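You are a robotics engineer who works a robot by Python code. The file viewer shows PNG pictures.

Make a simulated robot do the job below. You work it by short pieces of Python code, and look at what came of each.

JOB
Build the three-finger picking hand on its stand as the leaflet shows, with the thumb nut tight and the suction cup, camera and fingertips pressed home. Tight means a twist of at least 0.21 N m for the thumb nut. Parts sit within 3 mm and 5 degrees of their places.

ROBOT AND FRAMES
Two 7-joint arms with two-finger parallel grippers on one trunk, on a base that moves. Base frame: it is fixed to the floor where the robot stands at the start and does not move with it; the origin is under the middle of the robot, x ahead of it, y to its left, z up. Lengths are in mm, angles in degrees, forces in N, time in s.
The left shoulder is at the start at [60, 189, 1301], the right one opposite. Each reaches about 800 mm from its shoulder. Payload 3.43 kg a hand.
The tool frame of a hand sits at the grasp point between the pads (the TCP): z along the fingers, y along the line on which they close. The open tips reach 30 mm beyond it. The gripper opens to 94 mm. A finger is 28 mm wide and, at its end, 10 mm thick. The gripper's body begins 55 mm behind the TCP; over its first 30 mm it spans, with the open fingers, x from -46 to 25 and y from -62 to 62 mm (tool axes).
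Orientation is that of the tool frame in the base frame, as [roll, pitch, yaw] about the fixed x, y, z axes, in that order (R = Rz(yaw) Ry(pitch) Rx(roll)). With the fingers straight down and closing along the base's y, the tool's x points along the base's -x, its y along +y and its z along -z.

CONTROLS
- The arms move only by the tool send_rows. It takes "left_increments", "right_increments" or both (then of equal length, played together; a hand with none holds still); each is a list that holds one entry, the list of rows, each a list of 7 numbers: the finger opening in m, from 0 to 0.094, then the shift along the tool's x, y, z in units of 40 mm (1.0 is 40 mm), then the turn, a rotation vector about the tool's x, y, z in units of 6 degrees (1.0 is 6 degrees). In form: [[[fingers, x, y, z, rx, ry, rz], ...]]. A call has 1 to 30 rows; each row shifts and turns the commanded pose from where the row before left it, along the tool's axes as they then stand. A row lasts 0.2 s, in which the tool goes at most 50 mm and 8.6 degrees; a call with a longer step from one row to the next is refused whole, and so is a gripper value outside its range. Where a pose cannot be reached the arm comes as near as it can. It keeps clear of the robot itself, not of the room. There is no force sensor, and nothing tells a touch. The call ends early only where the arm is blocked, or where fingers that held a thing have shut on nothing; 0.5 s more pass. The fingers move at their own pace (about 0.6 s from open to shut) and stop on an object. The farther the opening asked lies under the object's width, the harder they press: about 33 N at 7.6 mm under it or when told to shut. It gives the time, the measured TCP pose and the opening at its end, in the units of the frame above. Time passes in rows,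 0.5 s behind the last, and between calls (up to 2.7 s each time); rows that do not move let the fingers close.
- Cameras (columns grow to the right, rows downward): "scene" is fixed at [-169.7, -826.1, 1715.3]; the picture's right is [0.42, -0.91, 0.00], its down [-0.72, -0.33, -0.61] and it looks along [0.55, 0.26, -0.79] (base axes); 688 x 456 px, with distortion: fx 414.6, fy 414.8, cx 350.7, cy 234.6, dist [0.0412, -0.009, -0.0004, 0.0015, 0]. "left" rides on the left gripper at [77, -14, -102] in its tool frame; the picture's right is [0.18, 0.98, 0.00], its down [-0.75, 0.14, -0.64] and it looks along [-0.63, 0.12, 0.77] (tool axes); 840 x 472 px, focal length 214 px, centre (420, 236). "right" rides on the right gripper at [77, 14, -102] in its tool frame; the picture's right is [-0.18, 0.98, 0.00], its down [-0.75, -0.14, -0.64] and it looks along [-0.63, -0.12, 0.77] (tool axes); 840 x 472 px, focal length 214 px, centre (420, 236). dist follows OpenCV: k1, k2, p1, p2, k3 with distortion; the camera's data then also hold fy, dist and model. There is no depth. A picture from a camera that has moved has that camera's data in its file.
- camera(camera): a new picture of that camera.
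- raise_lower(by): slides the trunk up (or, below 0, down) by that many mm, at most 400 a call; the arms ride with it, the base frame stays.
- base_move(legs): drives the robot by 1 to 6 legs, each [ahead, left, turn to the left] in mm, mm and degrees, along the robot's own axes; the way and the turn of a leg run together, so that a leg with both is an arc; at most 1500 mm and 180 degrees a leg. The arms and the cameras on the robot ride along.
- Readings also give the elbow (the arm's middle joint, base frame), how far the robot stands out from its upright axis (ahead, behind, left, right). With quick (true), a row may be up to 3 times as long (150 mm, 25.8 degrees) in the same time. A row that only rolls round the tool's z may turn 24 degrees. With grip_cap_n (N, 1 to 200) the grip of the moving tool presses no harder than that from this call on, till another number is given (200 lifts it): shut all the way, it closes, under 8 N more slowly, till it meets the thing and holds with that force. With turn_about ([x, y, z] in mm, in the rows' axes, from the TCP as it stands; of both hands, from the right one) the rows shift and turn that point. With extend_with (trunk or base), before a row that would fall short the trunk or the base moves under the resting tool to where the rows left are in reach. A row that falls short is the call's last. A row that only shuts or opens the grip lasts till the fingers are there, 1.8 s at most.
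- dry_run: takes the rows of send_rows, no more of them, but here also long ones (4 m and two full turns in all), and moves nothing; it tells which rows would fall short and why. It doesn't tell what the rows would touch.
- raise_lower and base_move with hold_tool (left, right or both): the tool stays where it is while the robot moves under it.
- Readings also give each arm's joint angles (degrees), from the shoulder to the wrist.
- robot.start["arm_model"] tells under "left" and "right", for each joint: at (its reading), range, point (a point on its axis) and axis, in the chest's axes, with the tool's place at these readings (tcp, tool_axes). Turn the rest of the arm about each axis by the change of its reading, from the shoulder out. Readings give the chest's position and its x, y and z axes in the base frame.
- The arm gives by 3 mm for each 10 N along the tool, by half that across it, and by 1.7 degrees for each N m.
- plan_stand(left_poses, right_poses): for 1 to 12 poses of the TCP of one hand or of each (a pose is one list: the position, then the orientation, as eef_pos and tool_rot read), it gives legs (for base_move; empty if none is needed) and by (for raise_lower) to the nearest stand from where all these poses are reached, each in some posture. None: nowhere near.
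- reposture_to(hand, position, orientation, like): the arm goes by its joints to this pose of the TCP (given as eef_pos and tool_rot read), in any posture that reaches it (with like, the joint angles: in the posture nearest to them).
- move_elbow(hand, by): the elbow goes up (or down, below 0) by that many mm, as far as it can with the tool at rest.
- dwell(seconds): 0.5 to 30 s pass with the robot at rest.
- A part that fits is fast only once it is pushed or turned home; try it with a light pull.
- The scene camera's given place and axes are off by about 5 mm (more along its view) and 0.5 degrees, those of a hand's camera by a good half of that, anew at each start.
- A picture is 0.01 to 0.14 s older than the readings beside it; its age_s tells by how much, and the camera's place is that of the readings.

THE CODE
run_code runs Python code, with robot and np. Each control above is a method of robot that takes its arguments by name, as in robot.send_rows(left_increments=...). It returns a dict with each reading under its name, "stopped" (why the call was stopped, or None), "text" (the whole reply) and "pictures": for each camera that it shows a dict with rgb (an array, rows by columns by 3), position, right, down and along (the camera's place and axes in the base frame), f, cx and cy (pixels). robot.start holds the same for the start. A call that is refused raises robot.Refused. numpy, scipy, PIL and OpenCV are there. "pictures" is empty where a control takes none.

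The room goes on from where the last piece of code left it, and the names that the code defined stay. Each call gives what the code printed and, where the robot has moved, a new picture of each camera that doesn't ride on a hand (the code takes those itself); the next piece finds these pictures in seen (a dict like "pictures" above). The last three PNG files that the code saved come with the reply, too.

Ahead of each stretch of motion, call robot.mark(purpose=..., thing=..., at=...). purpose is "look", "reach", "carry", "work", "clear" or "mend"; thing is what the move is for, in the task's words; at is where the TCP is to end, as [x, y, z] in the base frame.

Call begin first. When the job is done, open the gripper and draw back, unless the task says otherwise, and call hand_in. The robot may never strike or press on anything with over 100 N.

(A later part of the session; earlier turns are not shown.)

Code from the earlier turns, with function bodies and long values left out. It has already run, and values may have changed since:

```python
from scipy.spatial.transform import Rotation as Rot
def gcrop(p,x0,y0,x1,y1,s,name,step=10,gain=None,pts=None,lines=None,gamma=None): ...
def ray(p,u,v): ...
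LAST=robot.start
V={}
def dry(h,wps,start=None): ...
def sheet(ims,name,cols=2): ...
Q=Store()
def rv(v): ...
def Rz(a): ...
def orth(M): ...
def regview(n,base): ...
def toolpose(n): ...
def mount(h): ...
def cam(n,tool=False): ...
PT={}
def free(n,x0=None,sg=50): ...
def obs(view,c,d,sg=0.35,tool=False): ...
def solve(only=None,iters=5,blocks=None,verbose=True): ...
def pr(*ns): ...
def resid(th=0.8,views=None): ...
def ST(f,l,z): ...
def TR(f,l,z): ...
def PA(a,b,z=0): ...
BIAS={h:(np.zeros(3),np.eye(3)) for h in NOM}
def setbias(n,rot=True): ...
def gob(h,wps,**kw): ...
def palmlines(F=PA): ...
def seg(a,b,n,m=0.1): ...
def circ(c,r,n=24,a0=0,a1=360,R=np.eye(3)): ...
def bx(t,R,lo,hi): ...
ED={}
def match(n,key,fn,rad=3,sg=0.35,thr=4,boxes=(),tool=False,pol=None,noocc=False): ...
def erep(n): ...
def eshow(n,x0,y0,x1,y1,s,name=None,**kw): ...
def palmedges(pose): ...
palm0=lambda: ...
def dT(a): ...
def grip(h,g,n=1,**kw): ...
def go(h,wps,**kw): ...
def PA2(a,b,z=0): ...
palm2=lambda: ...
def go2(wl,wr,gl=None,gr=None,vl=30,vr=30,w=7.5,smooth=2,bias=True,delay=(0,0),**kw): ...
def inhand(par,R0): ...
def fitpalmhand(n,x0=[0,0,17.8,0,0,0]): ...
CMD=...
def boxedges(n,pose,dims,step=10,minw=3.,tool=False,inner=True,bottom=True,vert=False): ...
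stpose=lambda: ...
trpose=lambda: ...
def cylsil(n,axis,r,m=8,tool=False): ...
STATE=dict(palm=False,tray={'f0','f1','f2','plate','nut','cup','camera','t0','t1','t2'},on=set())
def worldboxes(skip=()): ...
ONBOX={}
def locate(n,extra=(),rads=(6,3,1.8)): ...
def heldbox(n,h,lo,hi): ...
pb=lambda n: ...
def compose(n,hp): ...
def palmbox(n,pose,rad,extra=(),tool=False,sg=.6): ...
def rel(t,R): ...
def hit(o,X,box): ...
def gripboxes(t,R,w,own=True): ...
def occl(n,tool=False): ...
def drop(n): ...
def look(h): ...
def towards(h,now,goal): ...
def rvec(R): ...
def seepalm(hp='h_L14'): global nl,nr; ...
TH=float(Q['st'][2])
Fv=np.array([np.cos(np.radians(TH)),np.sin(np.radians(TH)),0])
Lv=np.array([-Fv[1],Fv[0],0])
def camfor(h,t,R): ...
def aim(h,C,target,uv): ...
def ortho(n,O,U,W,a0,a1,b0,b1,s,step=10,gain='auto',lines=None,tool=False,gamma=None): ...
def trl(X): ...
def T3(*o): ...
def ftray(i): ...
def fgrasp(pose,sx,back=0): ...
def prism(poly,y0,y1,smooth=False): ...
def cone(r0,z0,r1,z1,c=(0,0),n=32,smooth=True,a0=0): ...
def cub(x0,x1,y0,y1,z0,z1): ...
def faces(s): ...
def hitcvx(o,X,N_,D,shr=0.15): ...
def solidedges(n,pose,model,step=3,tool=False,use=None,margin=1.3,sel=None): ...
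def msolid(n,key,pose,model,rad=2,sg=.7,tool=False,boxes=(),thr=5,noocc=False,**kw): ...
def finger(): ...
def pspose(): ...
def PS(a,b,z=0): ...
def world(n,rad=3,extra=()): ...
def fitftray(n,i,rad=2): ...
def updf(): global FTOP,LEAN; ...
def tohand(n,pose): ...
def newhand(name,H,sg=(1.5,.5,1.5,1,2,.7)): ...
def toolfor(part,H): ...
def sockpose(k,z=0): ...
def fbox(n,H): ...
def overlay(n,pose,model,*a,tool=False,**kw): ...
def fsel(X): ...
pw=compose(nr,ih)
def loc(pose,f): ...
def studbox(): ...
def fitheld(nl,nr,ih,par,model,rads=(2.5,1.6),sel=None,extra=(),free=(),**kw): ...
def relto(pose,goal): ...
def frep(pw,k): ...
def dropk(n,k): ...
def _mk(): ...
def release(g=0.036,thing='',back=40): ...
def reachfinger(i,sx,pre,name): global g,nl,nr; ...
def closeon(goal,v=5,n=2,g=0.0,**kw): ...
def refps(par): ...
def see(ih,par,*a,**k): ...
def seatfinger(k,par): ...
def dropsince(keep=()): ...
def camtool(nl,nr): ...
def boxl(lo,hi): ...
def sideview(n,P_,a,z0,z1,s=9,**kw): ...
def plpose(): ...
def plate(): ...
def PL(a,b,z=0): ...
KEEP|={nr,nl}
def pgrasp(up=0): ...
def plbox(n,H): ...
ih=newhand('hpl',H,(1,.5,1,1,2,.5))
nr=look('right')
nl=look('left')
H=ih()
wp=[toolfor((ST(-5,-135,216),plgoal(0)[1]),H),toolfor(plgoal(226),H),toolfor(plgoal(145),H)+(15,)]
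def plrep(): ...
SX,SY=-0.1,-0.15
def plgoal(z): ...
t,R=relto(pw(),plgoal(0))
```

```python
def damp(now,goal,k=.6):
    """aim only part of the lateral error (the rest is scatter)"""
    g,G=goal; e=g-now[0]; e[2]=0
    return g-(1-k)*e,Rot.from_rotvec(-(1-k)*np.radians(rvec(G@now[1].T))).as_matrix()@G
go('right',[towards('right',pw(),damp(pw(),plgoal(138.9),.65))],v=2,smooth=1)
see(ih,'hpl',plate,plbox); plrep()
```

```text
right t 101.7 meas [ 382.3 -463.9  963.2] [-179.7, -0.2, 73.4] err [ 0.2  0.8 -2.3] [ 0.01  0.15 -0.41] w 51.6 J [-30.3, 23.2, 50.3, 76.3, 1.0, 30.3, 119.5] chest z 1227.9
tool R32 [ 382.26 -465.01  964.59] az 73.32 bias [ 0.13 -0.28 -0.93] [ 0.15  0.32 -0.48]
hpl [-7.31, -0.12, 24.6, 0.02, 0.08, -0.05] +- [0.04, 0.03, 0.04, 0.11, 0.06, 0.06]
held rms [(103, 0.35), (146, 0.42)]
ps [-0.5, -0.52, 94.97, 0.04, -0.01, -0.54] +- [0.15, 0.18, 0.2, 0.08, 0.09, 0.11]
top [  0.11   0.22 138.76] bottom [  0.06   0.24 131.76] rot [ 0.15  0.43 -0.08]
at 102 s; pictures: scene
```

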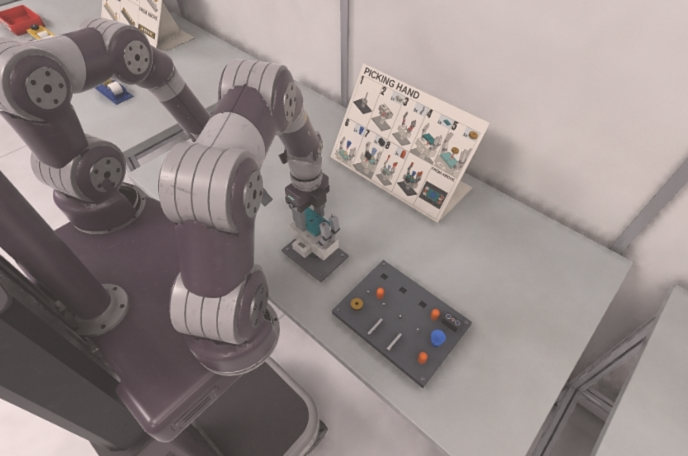

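```python
go('right',[towards('right',pw(),damp(pw(),plgoal(135),.4))],v=2,smooth=1)
see(ih,'hpl',plate,plbox); plrep()
t,R=relto(pw(),plgoal(0))
if t[2]<135.9 and np.abs(rvec(R)).max()<1.2:
    go('right',[towards('right',pw(),damp(pw(),plgoal(112.5),.5))],v=5)
    see(ih,'hpl',plate,plbox); plrep()
sheet([eshow(nr,340,100,500,280,5),eshow(nl,150,110,310,240,5)],'a.png'); gcrop(V[nl],0,60,360,360,4,'b.png',step=50)
```

```text
right t 102.3 meas [ 384.2 -465.1  961.3] [179.7, -0.2, 74.1] err [ 2.2 -0.4 -0.4] [-0.05 -0.28  0.26] w 51.6 J [-30.5, 23.4, 50.7, 76.3, 0.1, 29.2, 119.9] chest z 1227.9
tool R33 [ 381.95 -465.16  960.76] az 73.84 bias [-0.04 -0.41 -0.98] [-0.09 -0.12  0.  ]
hpl [-7.34, -0.12, 24.61, 0.0, 0.11, -0.05] +- [0.04, 0.03, 0.03, 0.1, 0.06, 0.05]
held rms [(101, 0.42), (130, 0.43)]
ps [-0.54, -0.43, 95.05, 0.09, 0.03, -0.53] +- [0.15, 0.18, 0.2, 0.08, 0.09, 0.12]
top [  0.19  -0.06 134.99] bottom [  0.22  -0.06 127.99] rot [ 0.01 -0.25  0.43]
right t 103.8 meas [ 382.3 -463.6  936.5] [179.8, -0.2, 73.4] err [ 0.3  1.1 -2.8] [-0.06 -0.31 -0.23] w 51.6 J [-30.6, 27.0, 51.3, 74.3, 0.1, 27.0, 120.5] chest z 1227.9
tool R34 [ 382.34 -464.63  938.05] az 73.41 bias [ 0.35  0.09 -1.2 ] [-0.1  -0.06 -0.21]
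hpl [-7.34, -0.12, 24.61, 0.02, 0.12, -0.04] +- [0.04, 0.03, 0.03, 0.09, 0.05, 0.05]
held rms [(64, 0.49), (43, 0.48)]
ps [-0.5, -0.41, 95.01, 0.04, -0.01, -0.52] +- [0.15, 0.18, 0.21, 0.09, 0.09, 0.12]
top [  0.33   0.53 112.17] bottom [  0.34   0.53 105.17] rot [-0.02 -0.05 -0.03]
at 104 s; pictures: scene, a.png, b.png
```

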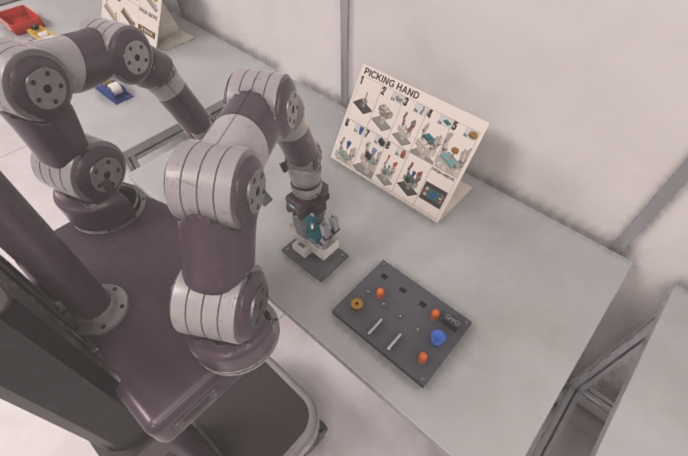

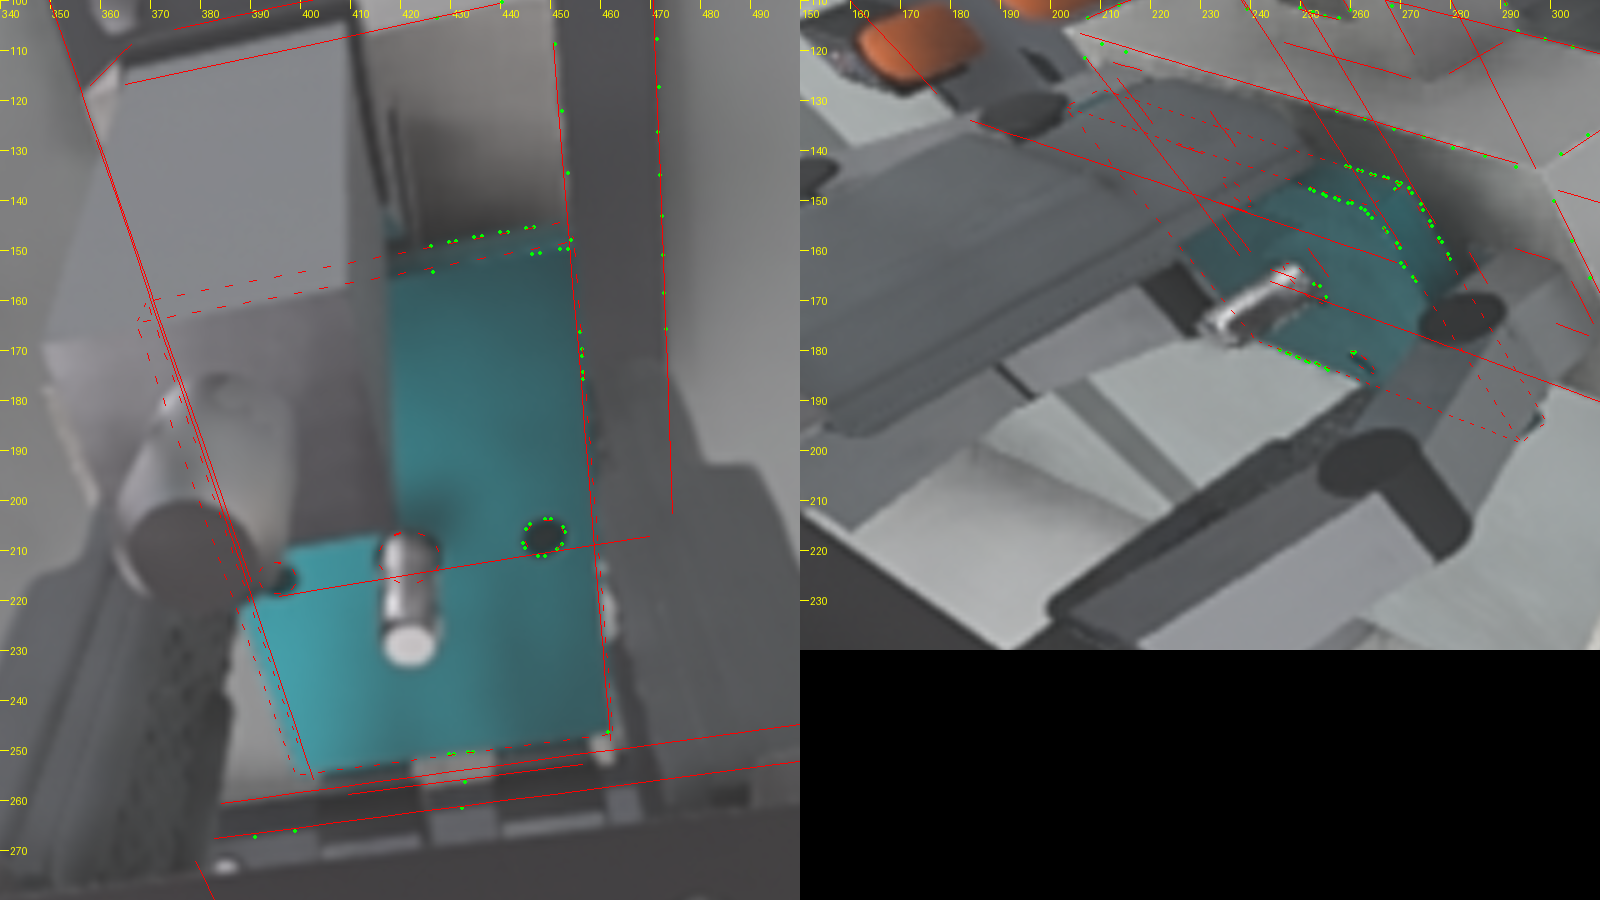

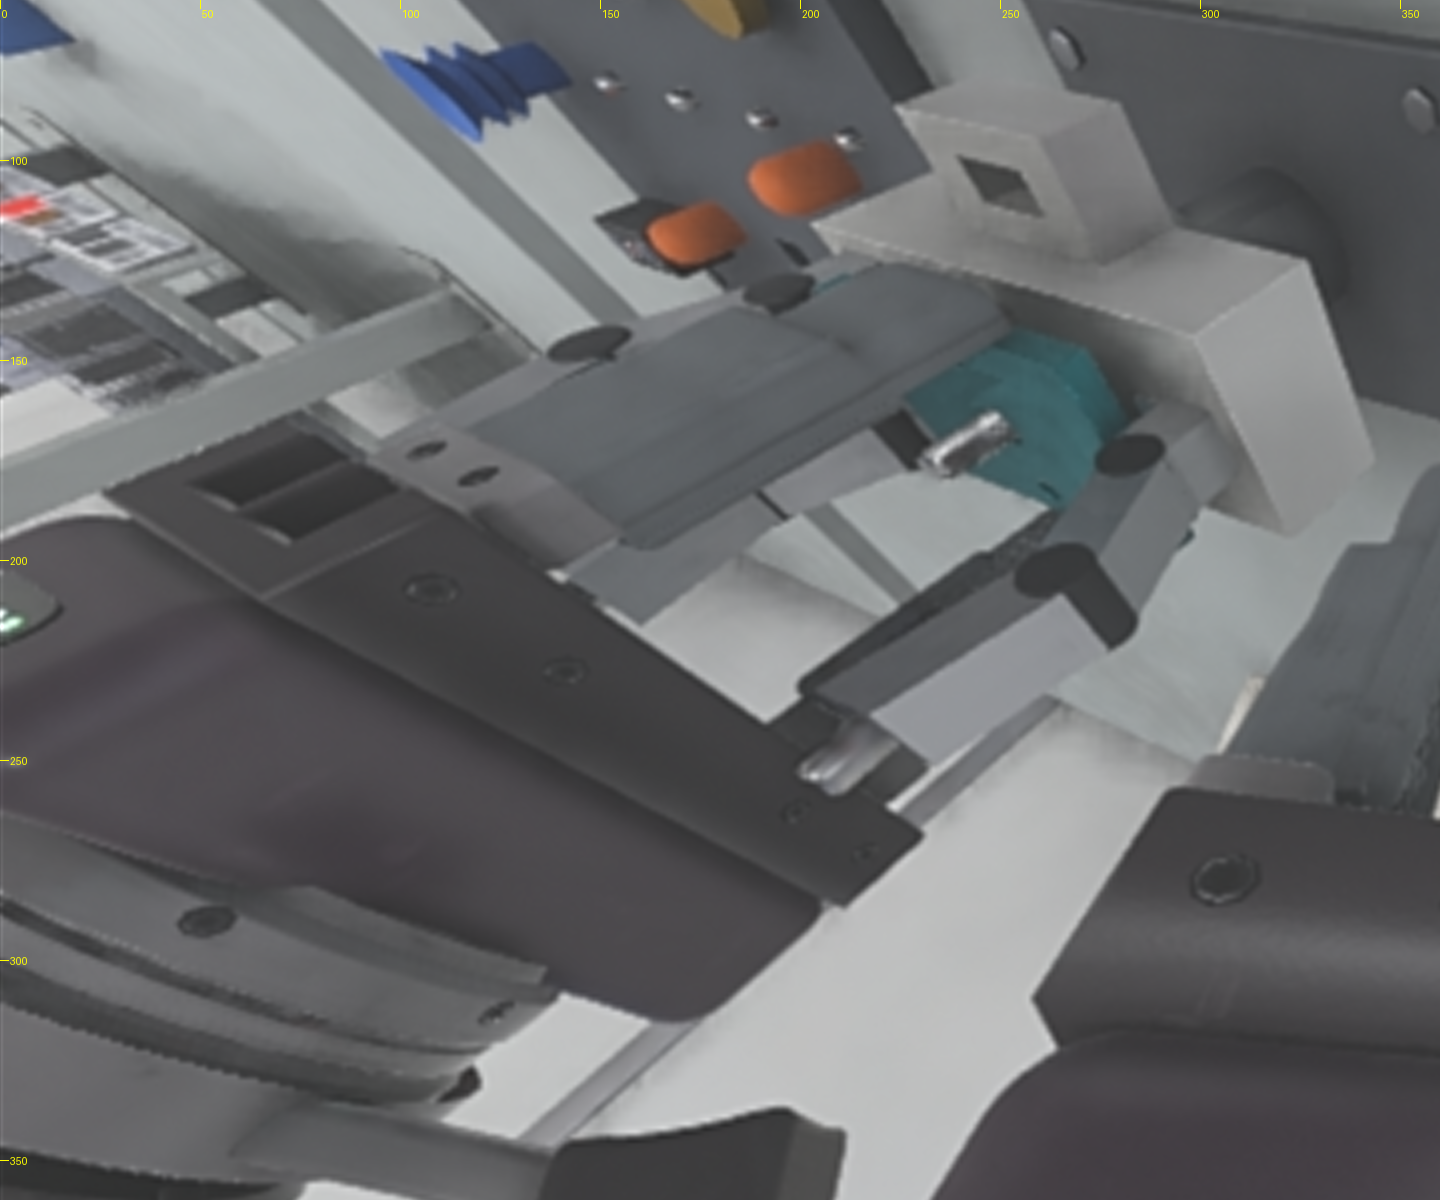

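```python
SX,SY=-0.35,-0.3
go('right',[towards('right',pw(),damp(pw(),plgoal(110.5),.8))+(2,),towards('right',pw(),damp(pw(),plgoal(105),.8))],v=2.8)
see(ih,'hpl',plate,plbox); plrep()
t,R=relto(pw(),plgoal(0))
if t[2]<105.9:
    go('right',[towards('right',pw(),damp(pw(),plgoal(101),.4))],v=2.2,smooth=1)
    see(ih,'hpl',plate,plbox); plrep()
sheet([eshow(nr,340,100,500,280,5),eshow(nl,180,100,340,230,6)],'a.png')
```

```text
right t 105.1 meas [ 381.6 -464.3  930.2] [179.9, -0.2, 73.4] err [ 0.2  0.8 -1.9] [-0.06 -0.25 -0.25] w 51.6 J [-30.5, 27.8, 51.7, 74.0, 0.2, 26.2, 120.3] chest z 1227.9
tool R35 [ 380.97 -465.63  931.82] az 73.36 bias [-0.43 -0.51 -0.27] [-0.11 -0.13 -0.29]
hpl [-7.32, -0.11, 24.61, 0.06, 0.11, -0.03] +- [0.03, 0.03, 0.03, 0.09, 0.05, 0.05]
held rms [(52, 0.45), (43, 0.51)]
ps [-0.52, -0.5, 95.02, 0.04, -0.0, -0.55] +- [0.16, 0.18, 0.21, 0.09, 0.09, 0.12]
top [ -0.49  -0.72 106.01] bottom [-0.48 -0.71 99.01] rot [ 0.03 -0.05 -0.07]
at 105 s; pictures: scene, a.png
```

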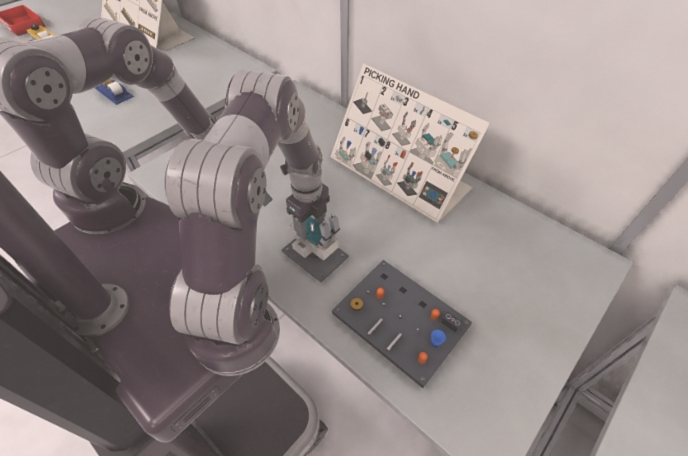

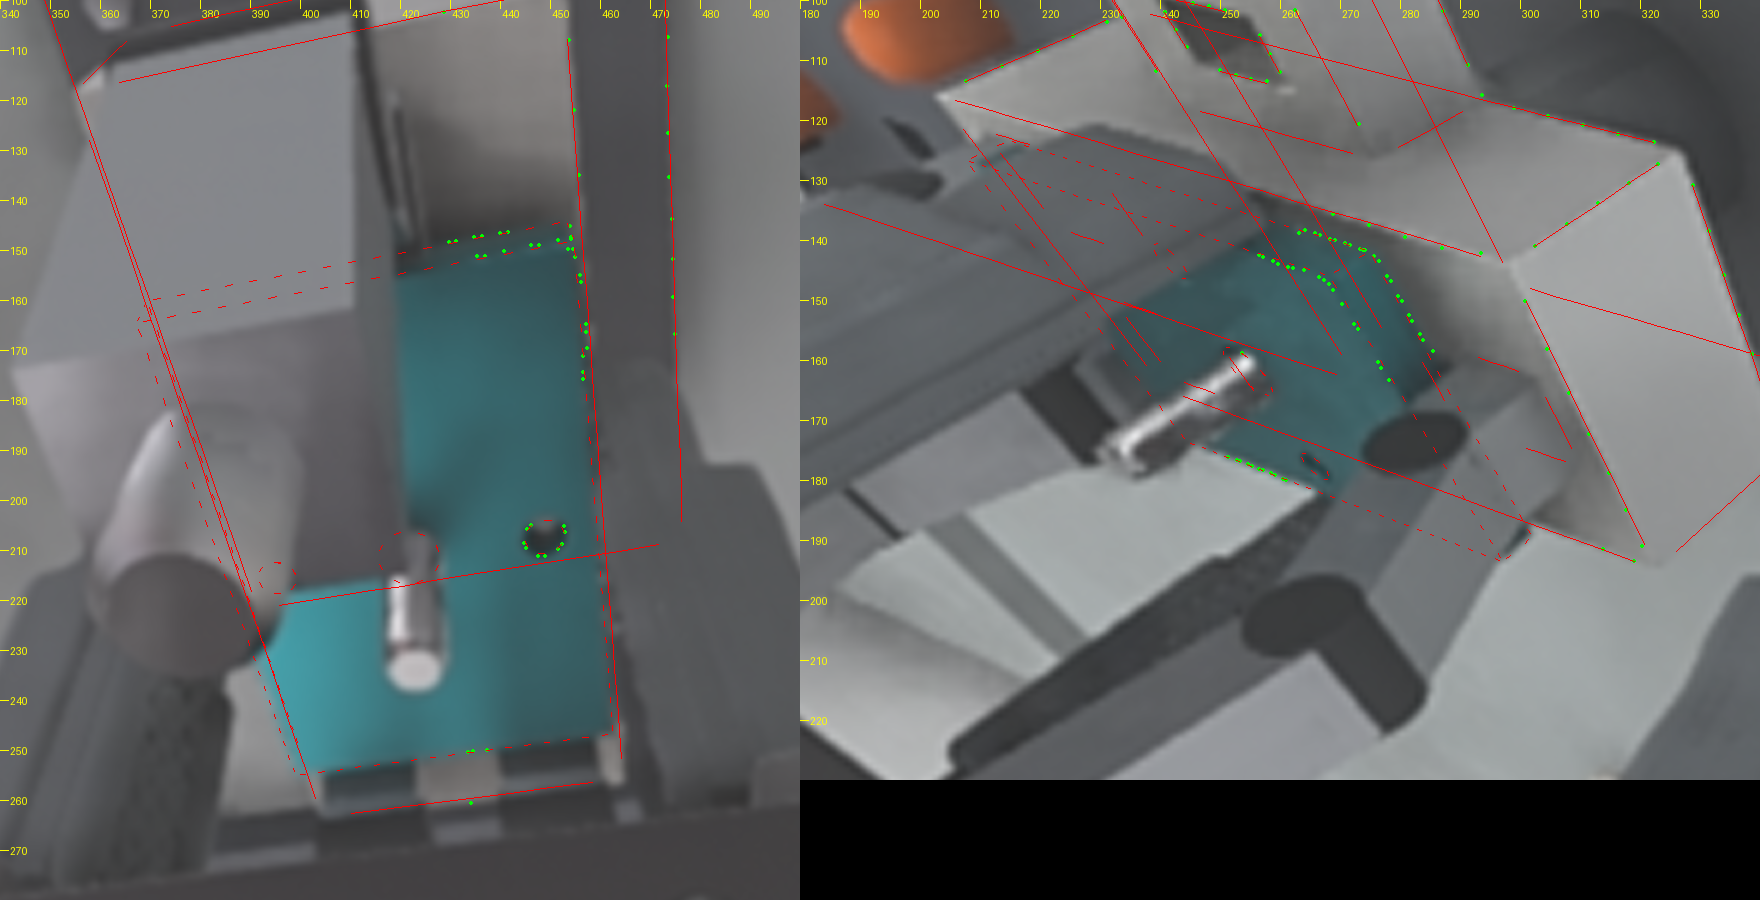

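```python
go('right',[towards('right',pw(),damp(pw(),plgoal(101.7),.6))],v=2.2,smooth=1)
see(ih,'hpl',plate,plbox); plrep()
sheet([eshow(nr,340,100,500,280,5),eshow(nl,180,100,340,230,6)],'a.png')
```

```text
right t 106.2 meas [ 383.2 -465.6  928.4] [-180.0, 0.0, 73.5] err [ 1.4 -0.8  0.6] [-0.21 -0.13 -0.19] w 51.6 J [-30.5, 28.8, 51.4, 73.3, 0.2, 26.5, 120.3] chest z 1227.9
tool R36 [ 381.89 -465.48  928.65] az 73.38 bias [ 0.08 -0.7   0.87] [-0.13  0.08 -0.31]
hpl [-7.31, -0.1, 24.6, 0.09, 0.09, -0.04] +- [0.03, 0.03, 0.03, 0.09, 0.05, 0.05]
held rms [(51, 0.44), (45, 0.6)]
ps [-0.41, -0.52, 95.04, 0.03, 0.0, -0.56] +- [0.15, 0.18, 0.22, 0.09, 0.09, 0.11]
top [  0.38  -0.29 102.85] bottom [ 0.35 -0.3  95.85] rot [-0.1   0.25 -0.03]
at 106 s; pictures: scene, a.png
```

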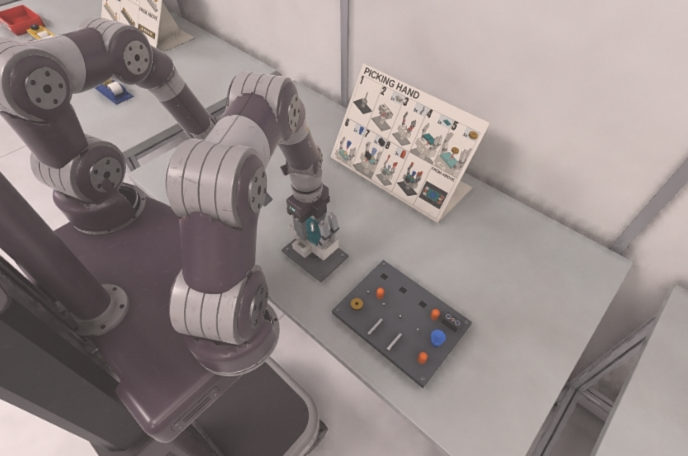

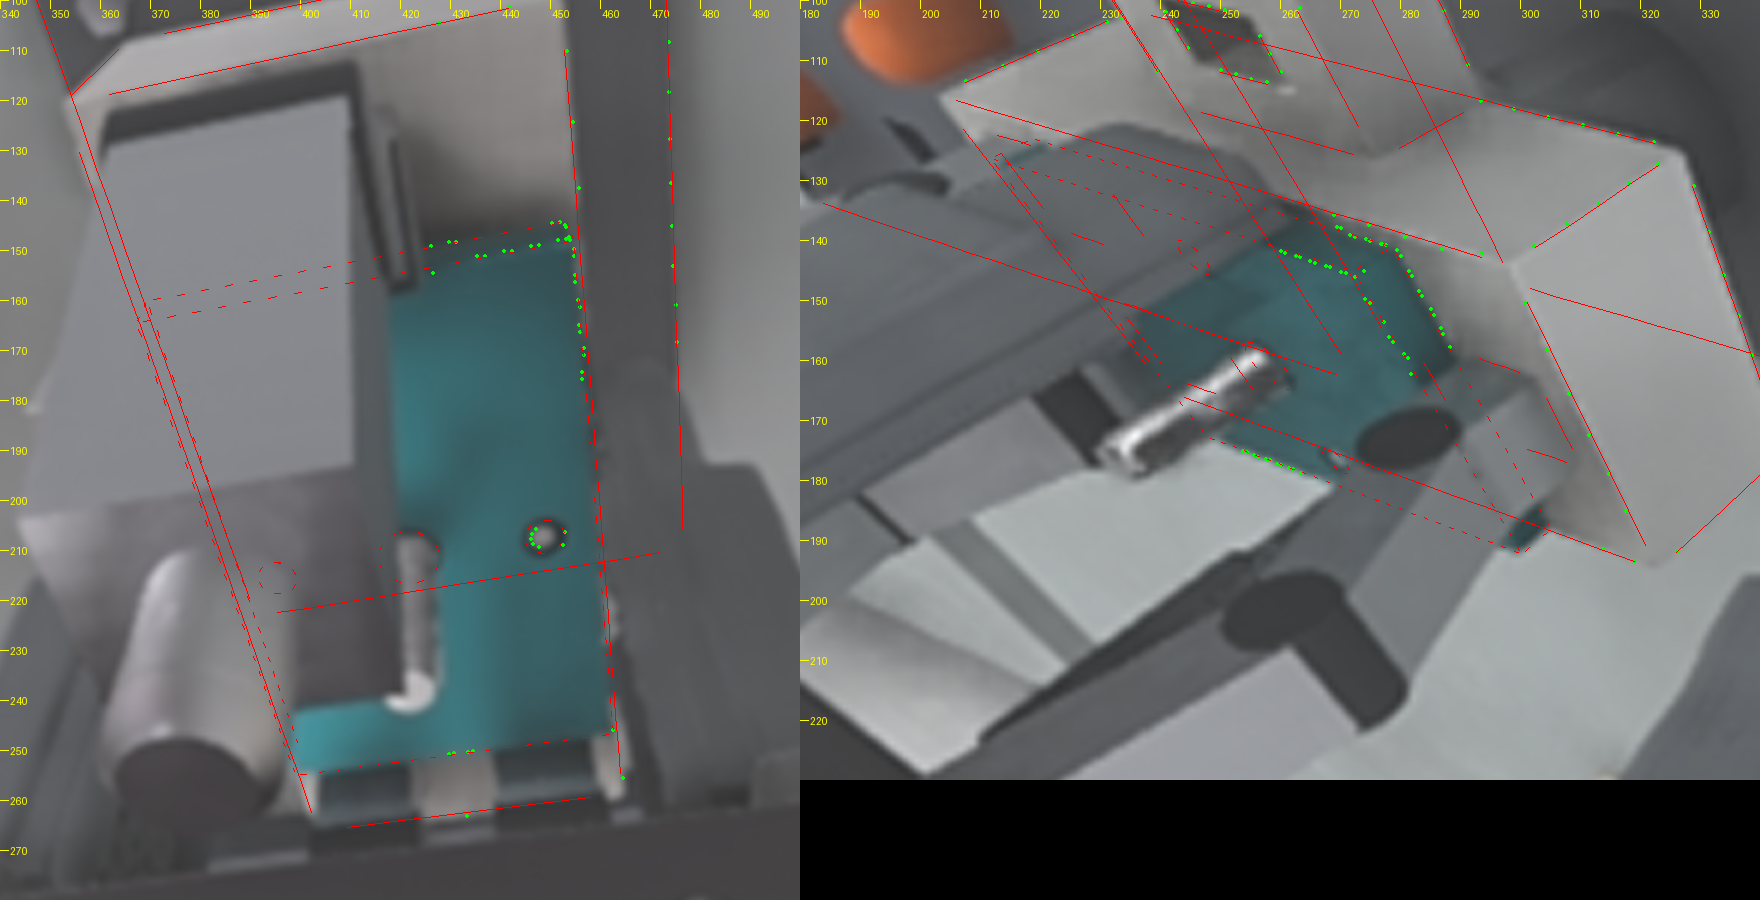

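```python
dropsince()
BIAS['right']=(np.array([0,-.6,-1.1]),rv([0,.05,-.25]))
T,W=toolpose(nr)
robot.mark(purpose='clear',thing='teal plate',at=(T+[0,0,120]).tolist()); grip('right',0.060,1)
STATE['on'].add('plate'); ONBOX['plate']=[([-28,-41,94],[28,41,105])]
nut0=PT['nut']().copy()
robot.mark(purpose='reach',thing='thumb nut',at=(nut0+[0,0,22]).tolist())
wp=[(T+[0,0,128],W,18),(ST(-15,-100,252),dT(135)),(nut0+[0,0,95],dT(215)),(nut0+[0,0,42],dT(235),15)]
dry('right',[w[:2] for w in wp])
gob('right',wp,v=24,g=[0.060]*9+[0.044]*30)
nr=look('right'); nl=look('left'); locate(nr); locate(nl); setbias(nr); erep(nr); erep(nl)
for k in 'ABC': Q.add('fs'+k,np.zeros(6),np.array([.4,.4,.3,1.5,1.5,1]))
def fseat(k):
    def f():
        t,R=sockpose(k); q=Q['fs'+k]; return t+R@q[:3],R@rv(q[3:])
    return f
Q.add('pls',[0,0,102.8,0,0,0],np.array([.5,.5,1,.5,.5,.7]))
def plseat(): q=Q['pls']; return ST(*q[:3]),Rz(Q['st'][2])@rv(q[3:])
def fitassy(ns,rads=(4,2.5,1.6)):
    for rad in rads:
        for n in ns:
            for k in 'ABC': msolid(n,'fs'+k,fseat(k),finger,rad,sg=.7,boxes=worldboxes([k,'palm']),sel=lambda X:fsel(X)&(X[:,2]>9))
            msolid(n,'pls',plseat,plate,rad,sg=.7,boxes=worldboxes(['plate','palm']),use=[0],sel=lambda X:X[:,2]>-.5)
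        solve(only=['fsA','fsB','fsC','pls','ps']+['v_'+n for n in ns],iters=2,verbose=False,blocks=lambda k:k[1] in ns)
    pr('fsA','fsB','fsC','pls','ps')
fitassy([nl,nr])
eshow(nl,70,20,350,280,5,'a.png'); gcrop(V[nr],0,0,840,472,2,'b.png',step=50)
```

```text
right t 106.7 meas [ 383.  -465.5  925.3] [-179.9, 0.0, 73.4] err [ 1.2 -0.7 -2.5] [-0.19 -0.03 -0.29] w 59.8 J [-30.5, 29.1, 51.4, 73.1, 0.2, 26.5, 120.3] chest z 1227.9
every row is in reach
right t 112.9 meas [ 278.1 -643.2  872.2] [-180.0, 0.0, -140.9] err [ 0.6 -0.4 -1.4] [ 0.    0.05 -0.28] w 43.6 J [0.4, 23.2, 64.7, 86.1, 0.1, 6.0, -56.1] chest z 1224.6
tool R37 [ 277.07 -643.49  871.67] az -140.97 bias [-0.47 -0.7  -1.91] [ 0.   -0.04 -0.35]
R37 {'tray': (27, 0.1), 'nut': (16, 0.15)}
L43 {'stand': (54, 0.17), 'tray': (12, 0.29), 'nut': (10, 0.21), 'pbox': (48, 0.45), 'lbox': (26, 0.36), 'palm': (14, 0.22)}
fsA [0.0, -0.22, -0.16, -0.79, 0.8, 0.08] +- [0.34, 0.21, 0.16, 0.32, 0.58, 0.36]
fsB [-0.13, -0.03, -0.05, -0.62, 0.99, -0.52] +- [0.33, 0.18, 0.15, 0.24, 0.53, 0.31]
fsC [0.48, -0.25, -0.24, 0.14, -0.98, -0.16] +- [0.28, 0.22, 0.18, 0.27, 0.36, 0.36]
pls [0.19, -0.01, 102.91, 0.07, 0.4, 0.2] +- [0.28, 0.45, 0.29, 0.2, 0.31, 0.3]
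ps [-0.47, -0.14, 95.21, 0.04, 0.03, -0.52] +- [0.17, 0.24, 0.23, 0.08, 0.09, 0.12]
at 113 s; pictures: scene, a.png, b.png
```

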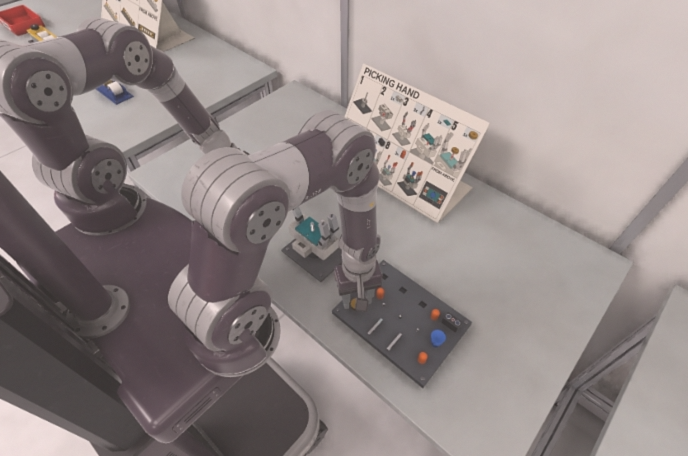

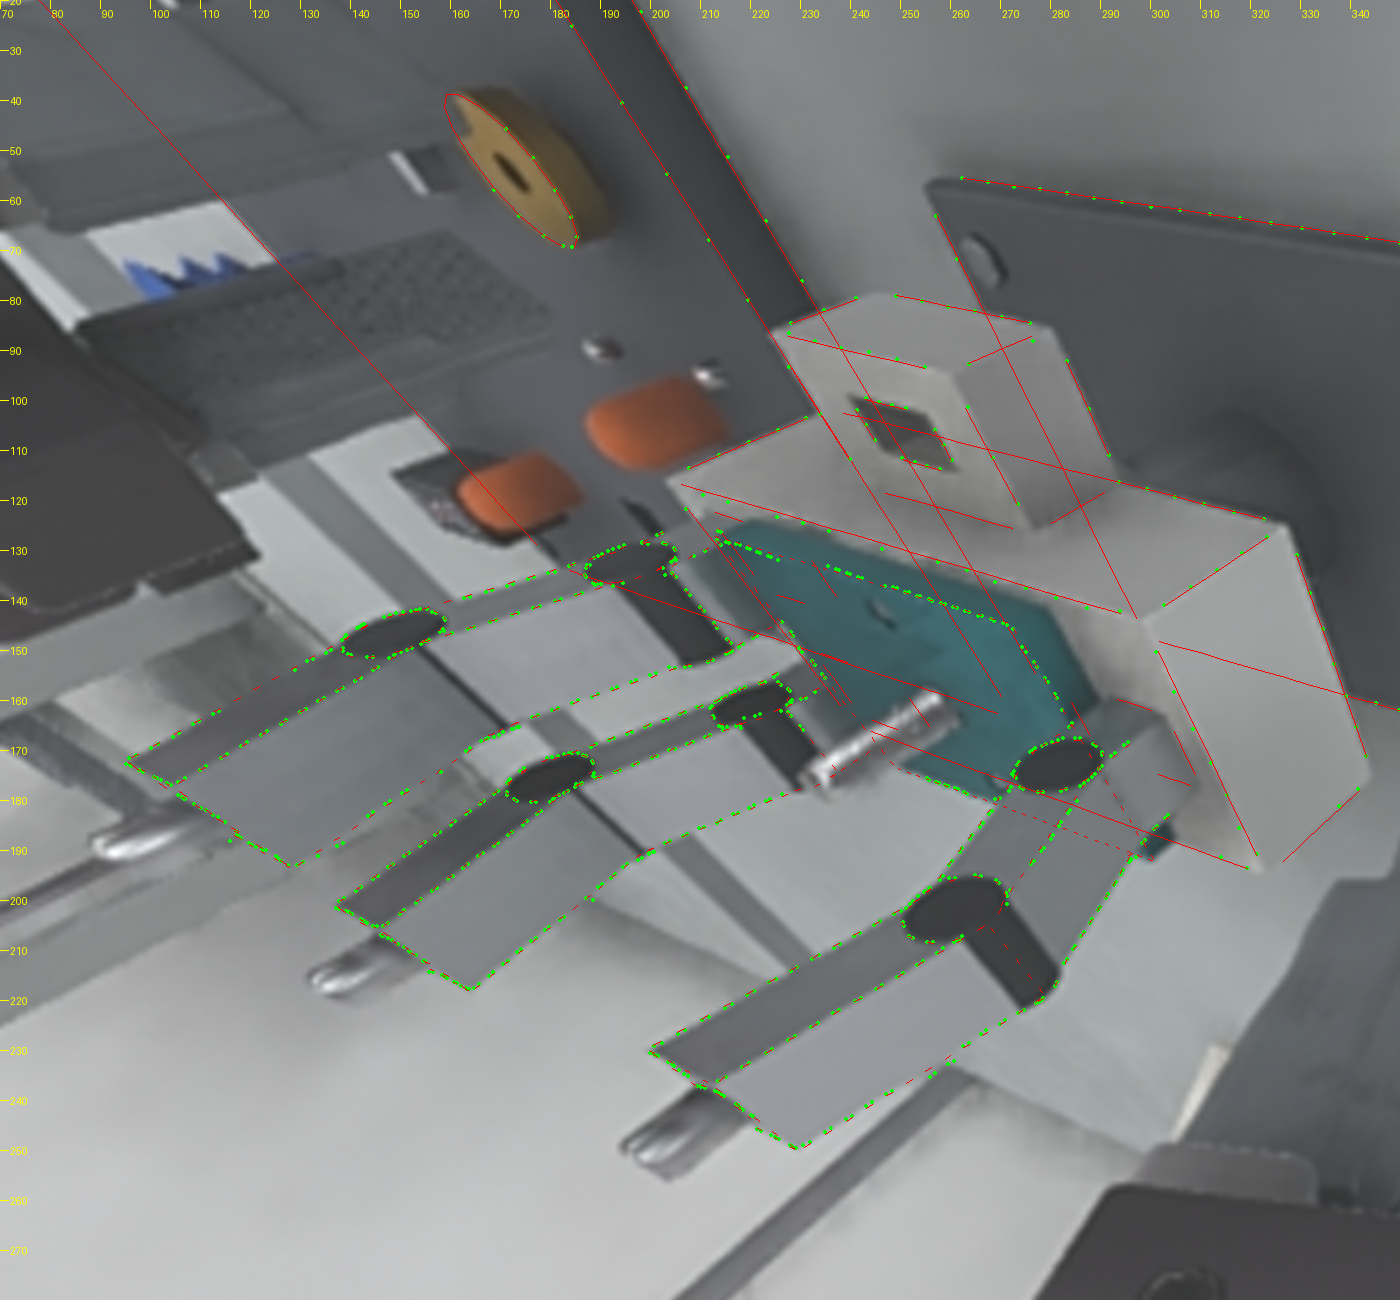

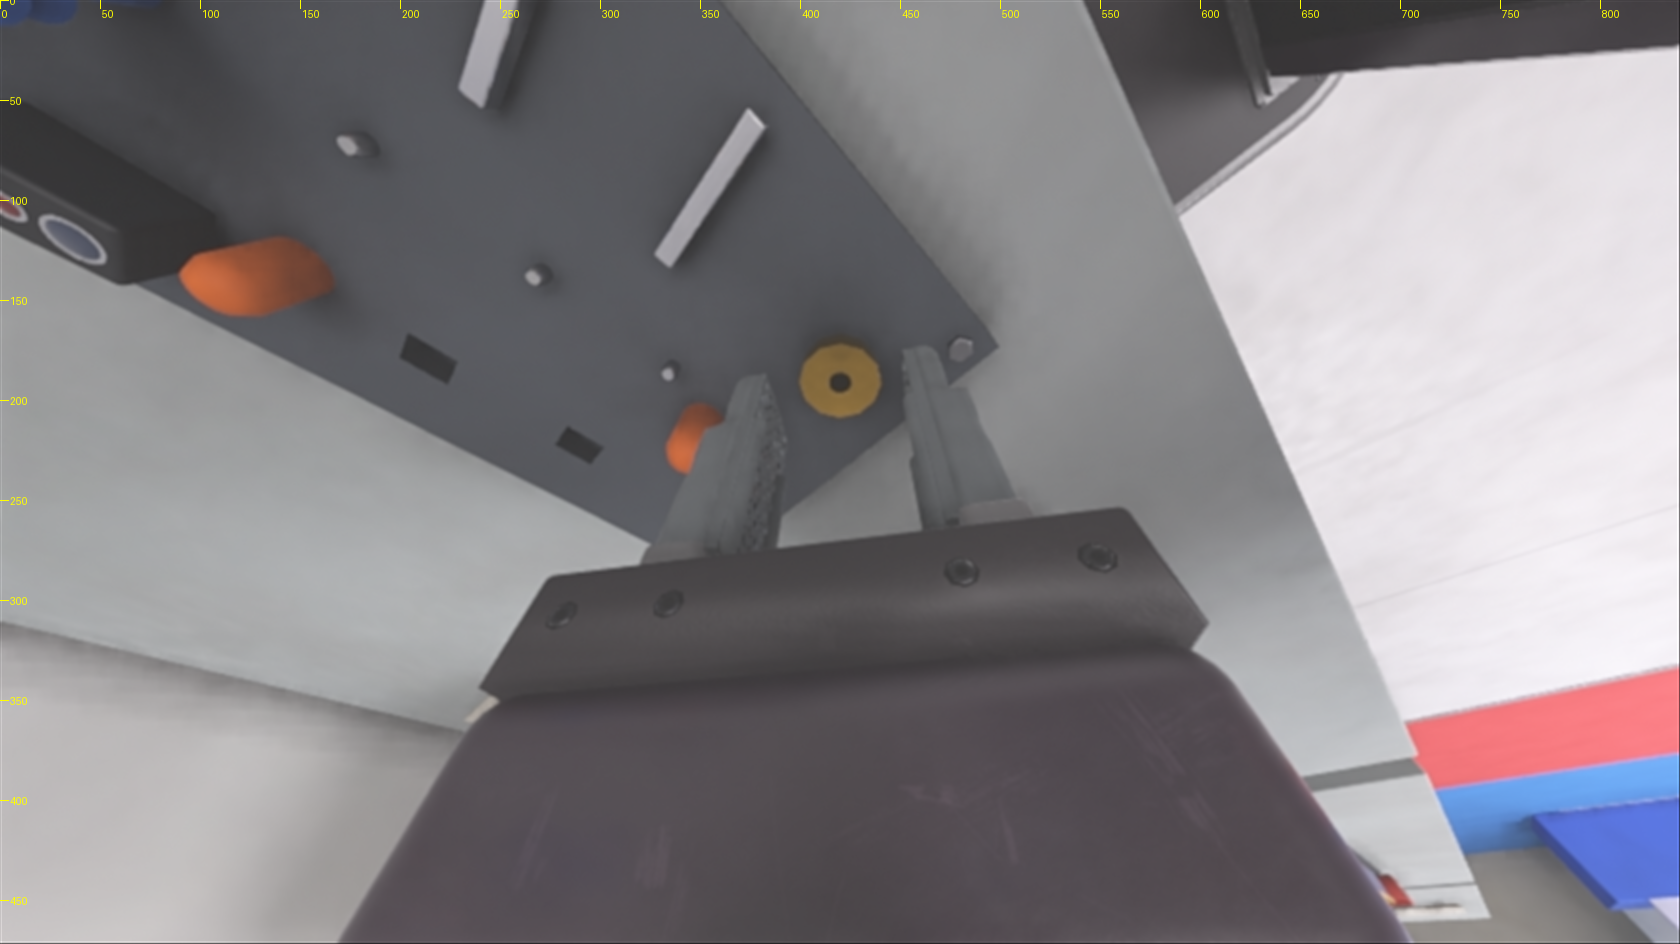

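```python
KEEP|={nr}; LP=nl
Q.add('nm',[15.2,10,3.9,9,14],np.array([.5,1,.5,2,.5])); Q.add('na',0,30)
def nutm():
    m=Q['nm']; return [cone(m[0],-m[1],m[0],0,n=12,smooth=False),cone(m[2],0,m[2],.02,n=16),cone(m[3],-m[4],m[3],-m[1],n=24)]
def nutpose(): return PT['nut'](),Rz(Q['na']+TH)
def nutphase(n,c,R=np.eye(3),tool=False,boxes=(),N=12):
    k=match(n,'tmp',lambda:[circ(c,14.9,180,R=R)],2,tool=tool,boxes=boxes,thr=5); tg,fn,_,_,ok=ED[(n,'tmp')]; dropk(n,'tmp')
    C_=cam(n,tool); P_=[]
    for u,v in tg:
        d=ray(C_,u,v); P_.append(R.T@(C_['position']+d*((c-C_['position'])@R[:,2])/(d@R[:,2])-c))
    P_=np.array(P_); a=np.arctan2(P_[:,1],P_[:,0]); r=np.hypot(P_[:,0],P_[:,1])
    A=np.c_[np.ones(len(a)),np.cos(a),np.sin(a),np.cos(2*a),np.sin(2*a),np.cos(N*a),np.sin(N*a)]
    x=np.linalg.solve(A.T@A+np.diag([0,.01,.01,.1,.1,0,0]),A.T@r)
    return np.degrees(np.arctan2(x[6],x[5]))/N,np.hypot(x[5],x[6]),x[:3],k,np.std(r-A@x)
for N in (10,12,14,16): print(N,nutphase(nr,PT['nut'](),Rz(TH),N=N))
for n in ('R10','R11','L2','R5'): print(n,nutphase(n,PT['nut'](),Rz(TH)))
pegs={k:loc(fseat(k),lambda:(Q['fd'][0],0,95))() for k in 'ABC'}
print({k:rel(v,np.eye(3))[0] for k,v in pegs.items()})
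sheet([ortho(nr,PT['nut'](),Fv,Lv,-20,20,-20,20,14,step=5)]+[sideview(LP,pegs[k],15,175,205,14) for k in 'ABC']+[sideview(n,ST(0,0,0),12,90,140,14) for n in (LP,'L19','L13','L3','R9')],'a.png',4)
```

```text
10 (np.float64(7.5843827084097155), np.float64(0.008579046391189098), array([14.84,  0.  , -0.03]), 180, np.float64(0.12743875793536052))
12 (np.float64(13.396376340637746), np.float64(0.16497319989929402), array([14.84,  0.  , -0.03]), 180, np.float64(0.05165432980051337))
14 (np.float64(-7.043638710738207), np.float64(0.017338866608989097), array([14.84,  0.  , -0.03]), 180, np.float64(0.12699232153364534))
16 (np.float64(6.033472817599794), np.float64(0.004889186300778133), array([14.84,  0.  , -0.03]), 180, np.float64(0.1275361078504673))
R10 (np.float64(13.142343678191155), np.float64(0.14879095257373448), array([14.81,  0.02, -0.16]), 180, np.float64(0.05344320104079993))
R11 (np.float64(13.309104885822578), np.float64(0.16636541739830243), array([14.76,  0.12, -0.13]), 180, np.float64(0.056131879314731827))
L2 (np.float64(14.123251888804736), np.float64(0.13156763720100143), array([14.93,  0.01, -0.06]), 129, np.float64(0.06737535806536164))
R5 (np.float64(13.295646858134083), np.float64(0.13973473972937625), array([14.87, -0.05, -0.07]), 180, np.float64(0.07313381251177678))
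{'A': array([ 15.19, -55.14, 189.91]), 'B': array([-14.99, -55.05, 190.01]), 'C': array([  0.55,  52.09, 190.09])}
at 113 s; pictures: a.png
```

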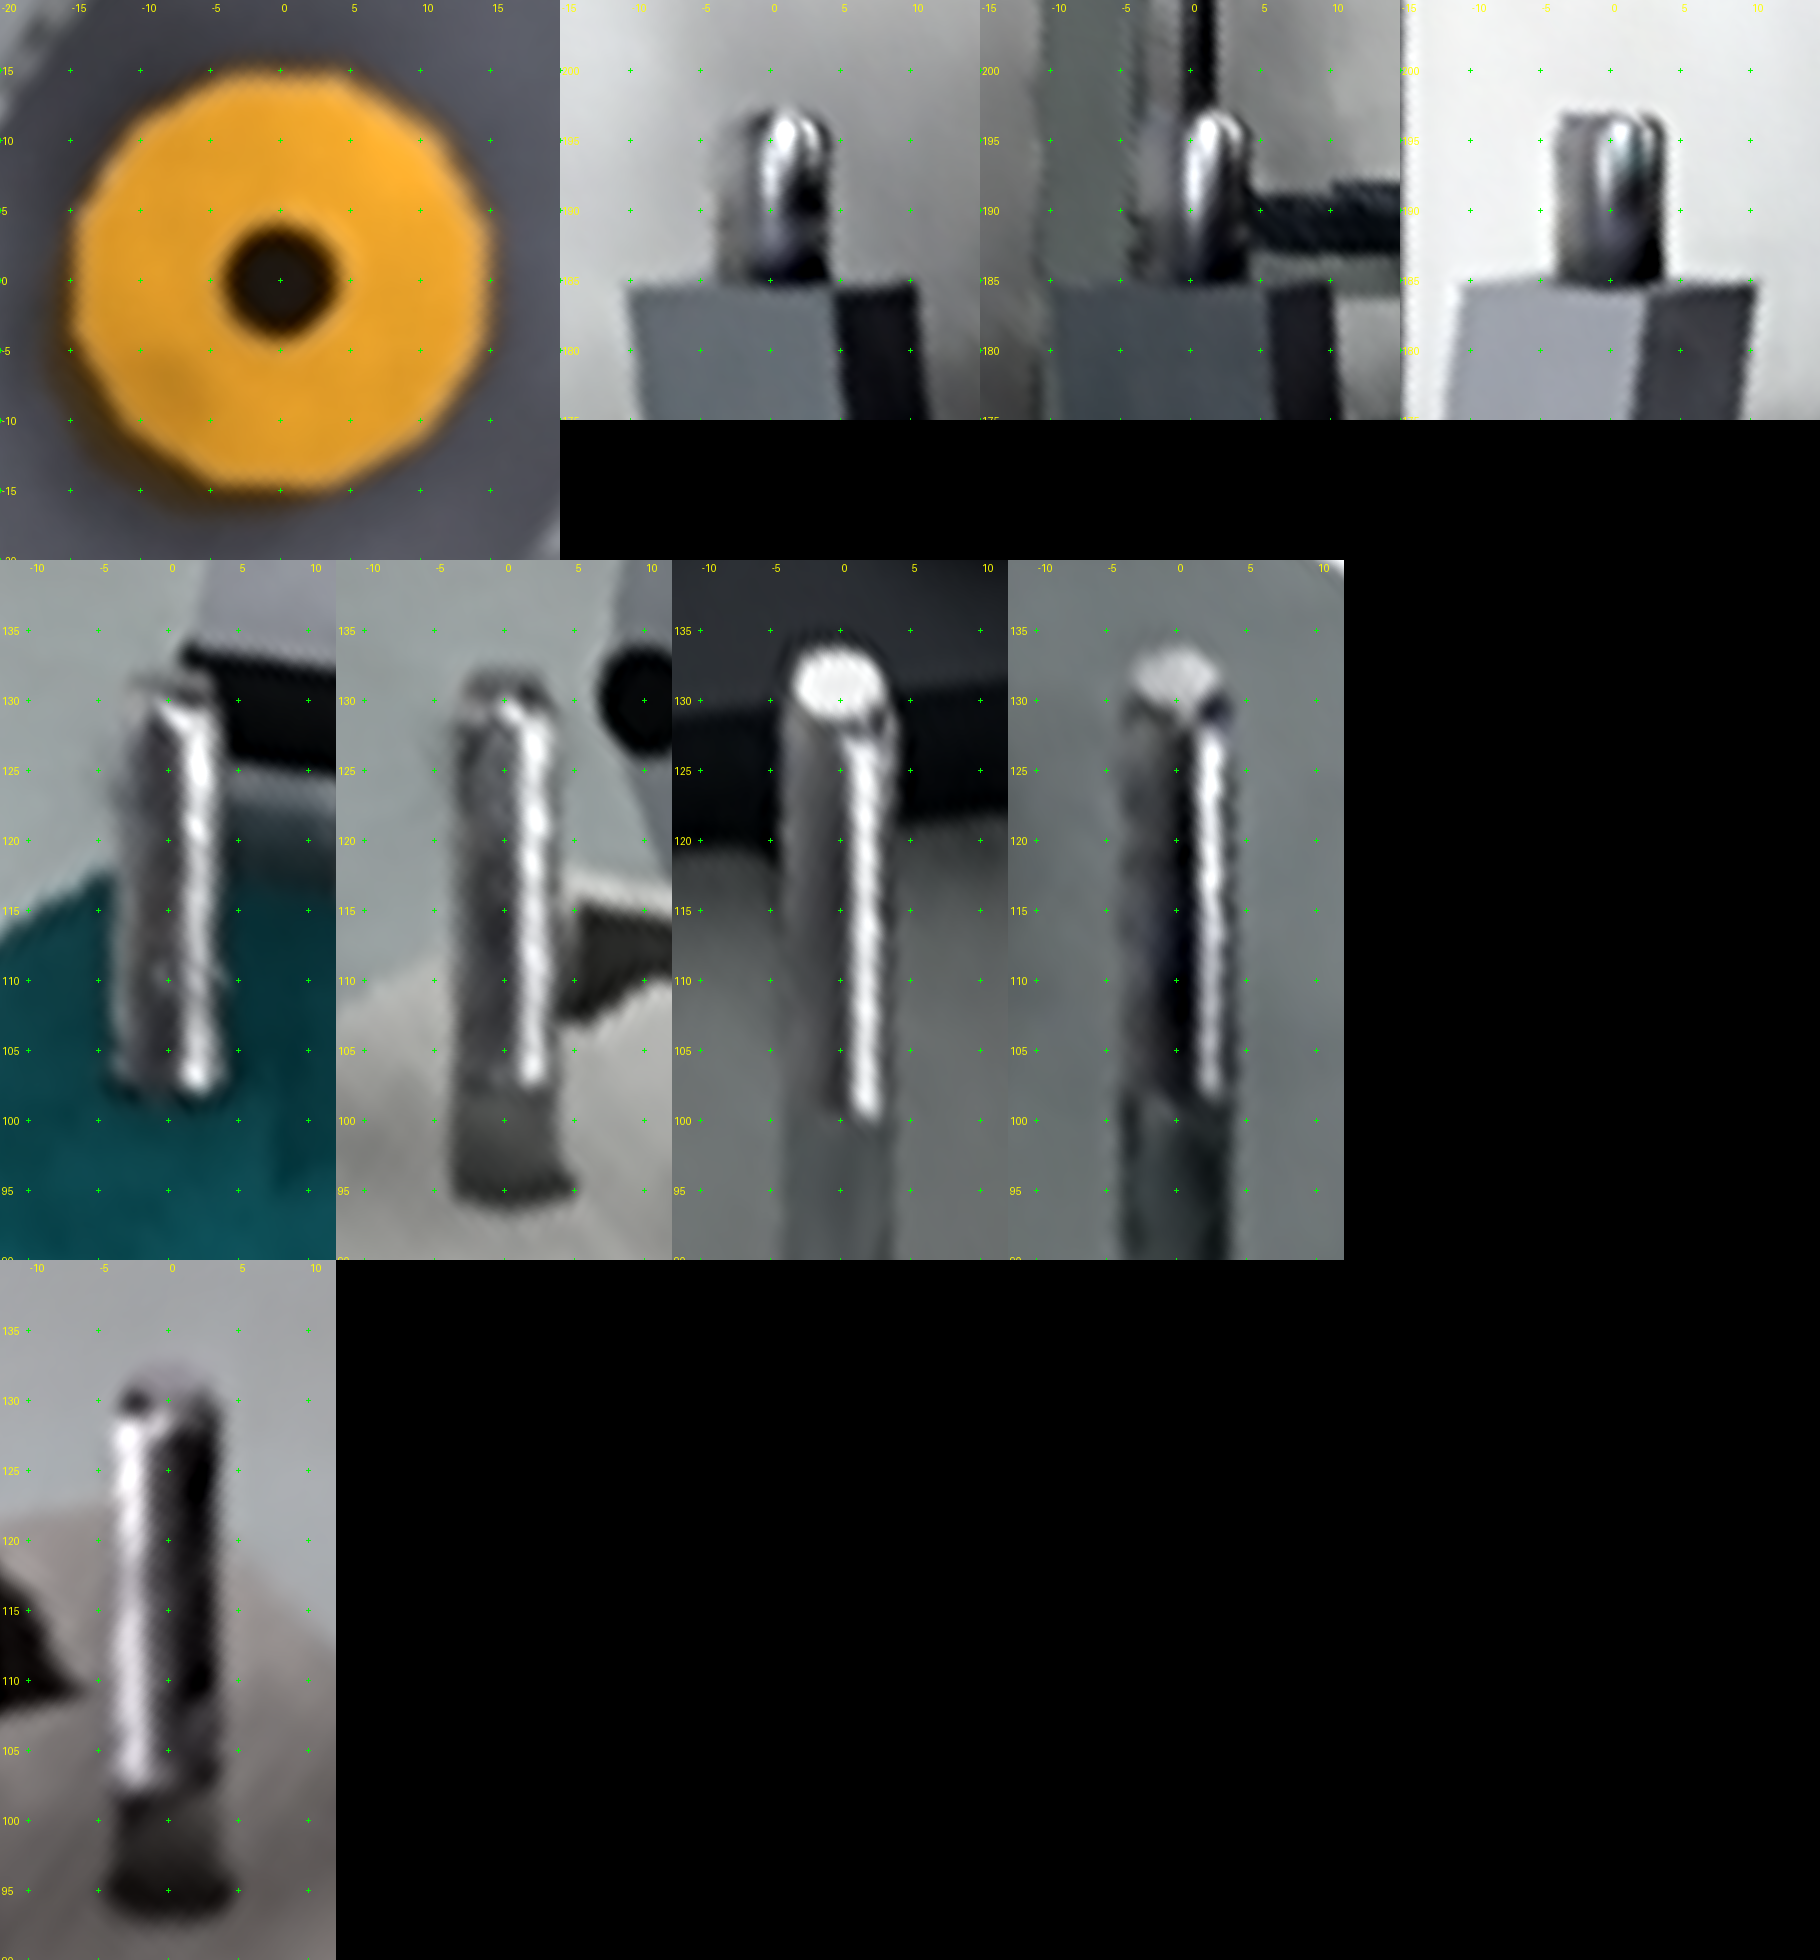

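```python
Q.add('na',13.3,.3,True); Q.add('fp',[4,102],np.array([.2,.3]),True)
Q.v['nm'][0]=15.17
nut0=PT['nut']().copy(); g=(nut0+[0,0,25.6],dT(238.3))
gob('right',[g],v=6)
nr=look('right'); locate(nr); setbias(nr); T,W=toolpose(nr); e=W.T@(g[0]-T); print('goal in tool',e,rvec(W.T@g[1]))
```

```text
right t 114.1 meas [ 278.6 -644.1  856.1] [179.8, 0.0, -137.7] err [ 0.6 -1.4 -1.9] [ 0.15  0.1  -0.48] w 43.6 J [0.3, 26.8, 64.7, 83.2, -0.3, 5.4, -58.9] chest z 1224.6
tool R38 [ 279.19 -643.76  856.34] az -137.72 bias [ 1.19 -1.06 -1.65] [-0.03  0.16 -0.49]
goal in tool [0.98 1.38 0.27] [ 0.11 -0.16 -0.15]
at 114 s; pictures: scene
```

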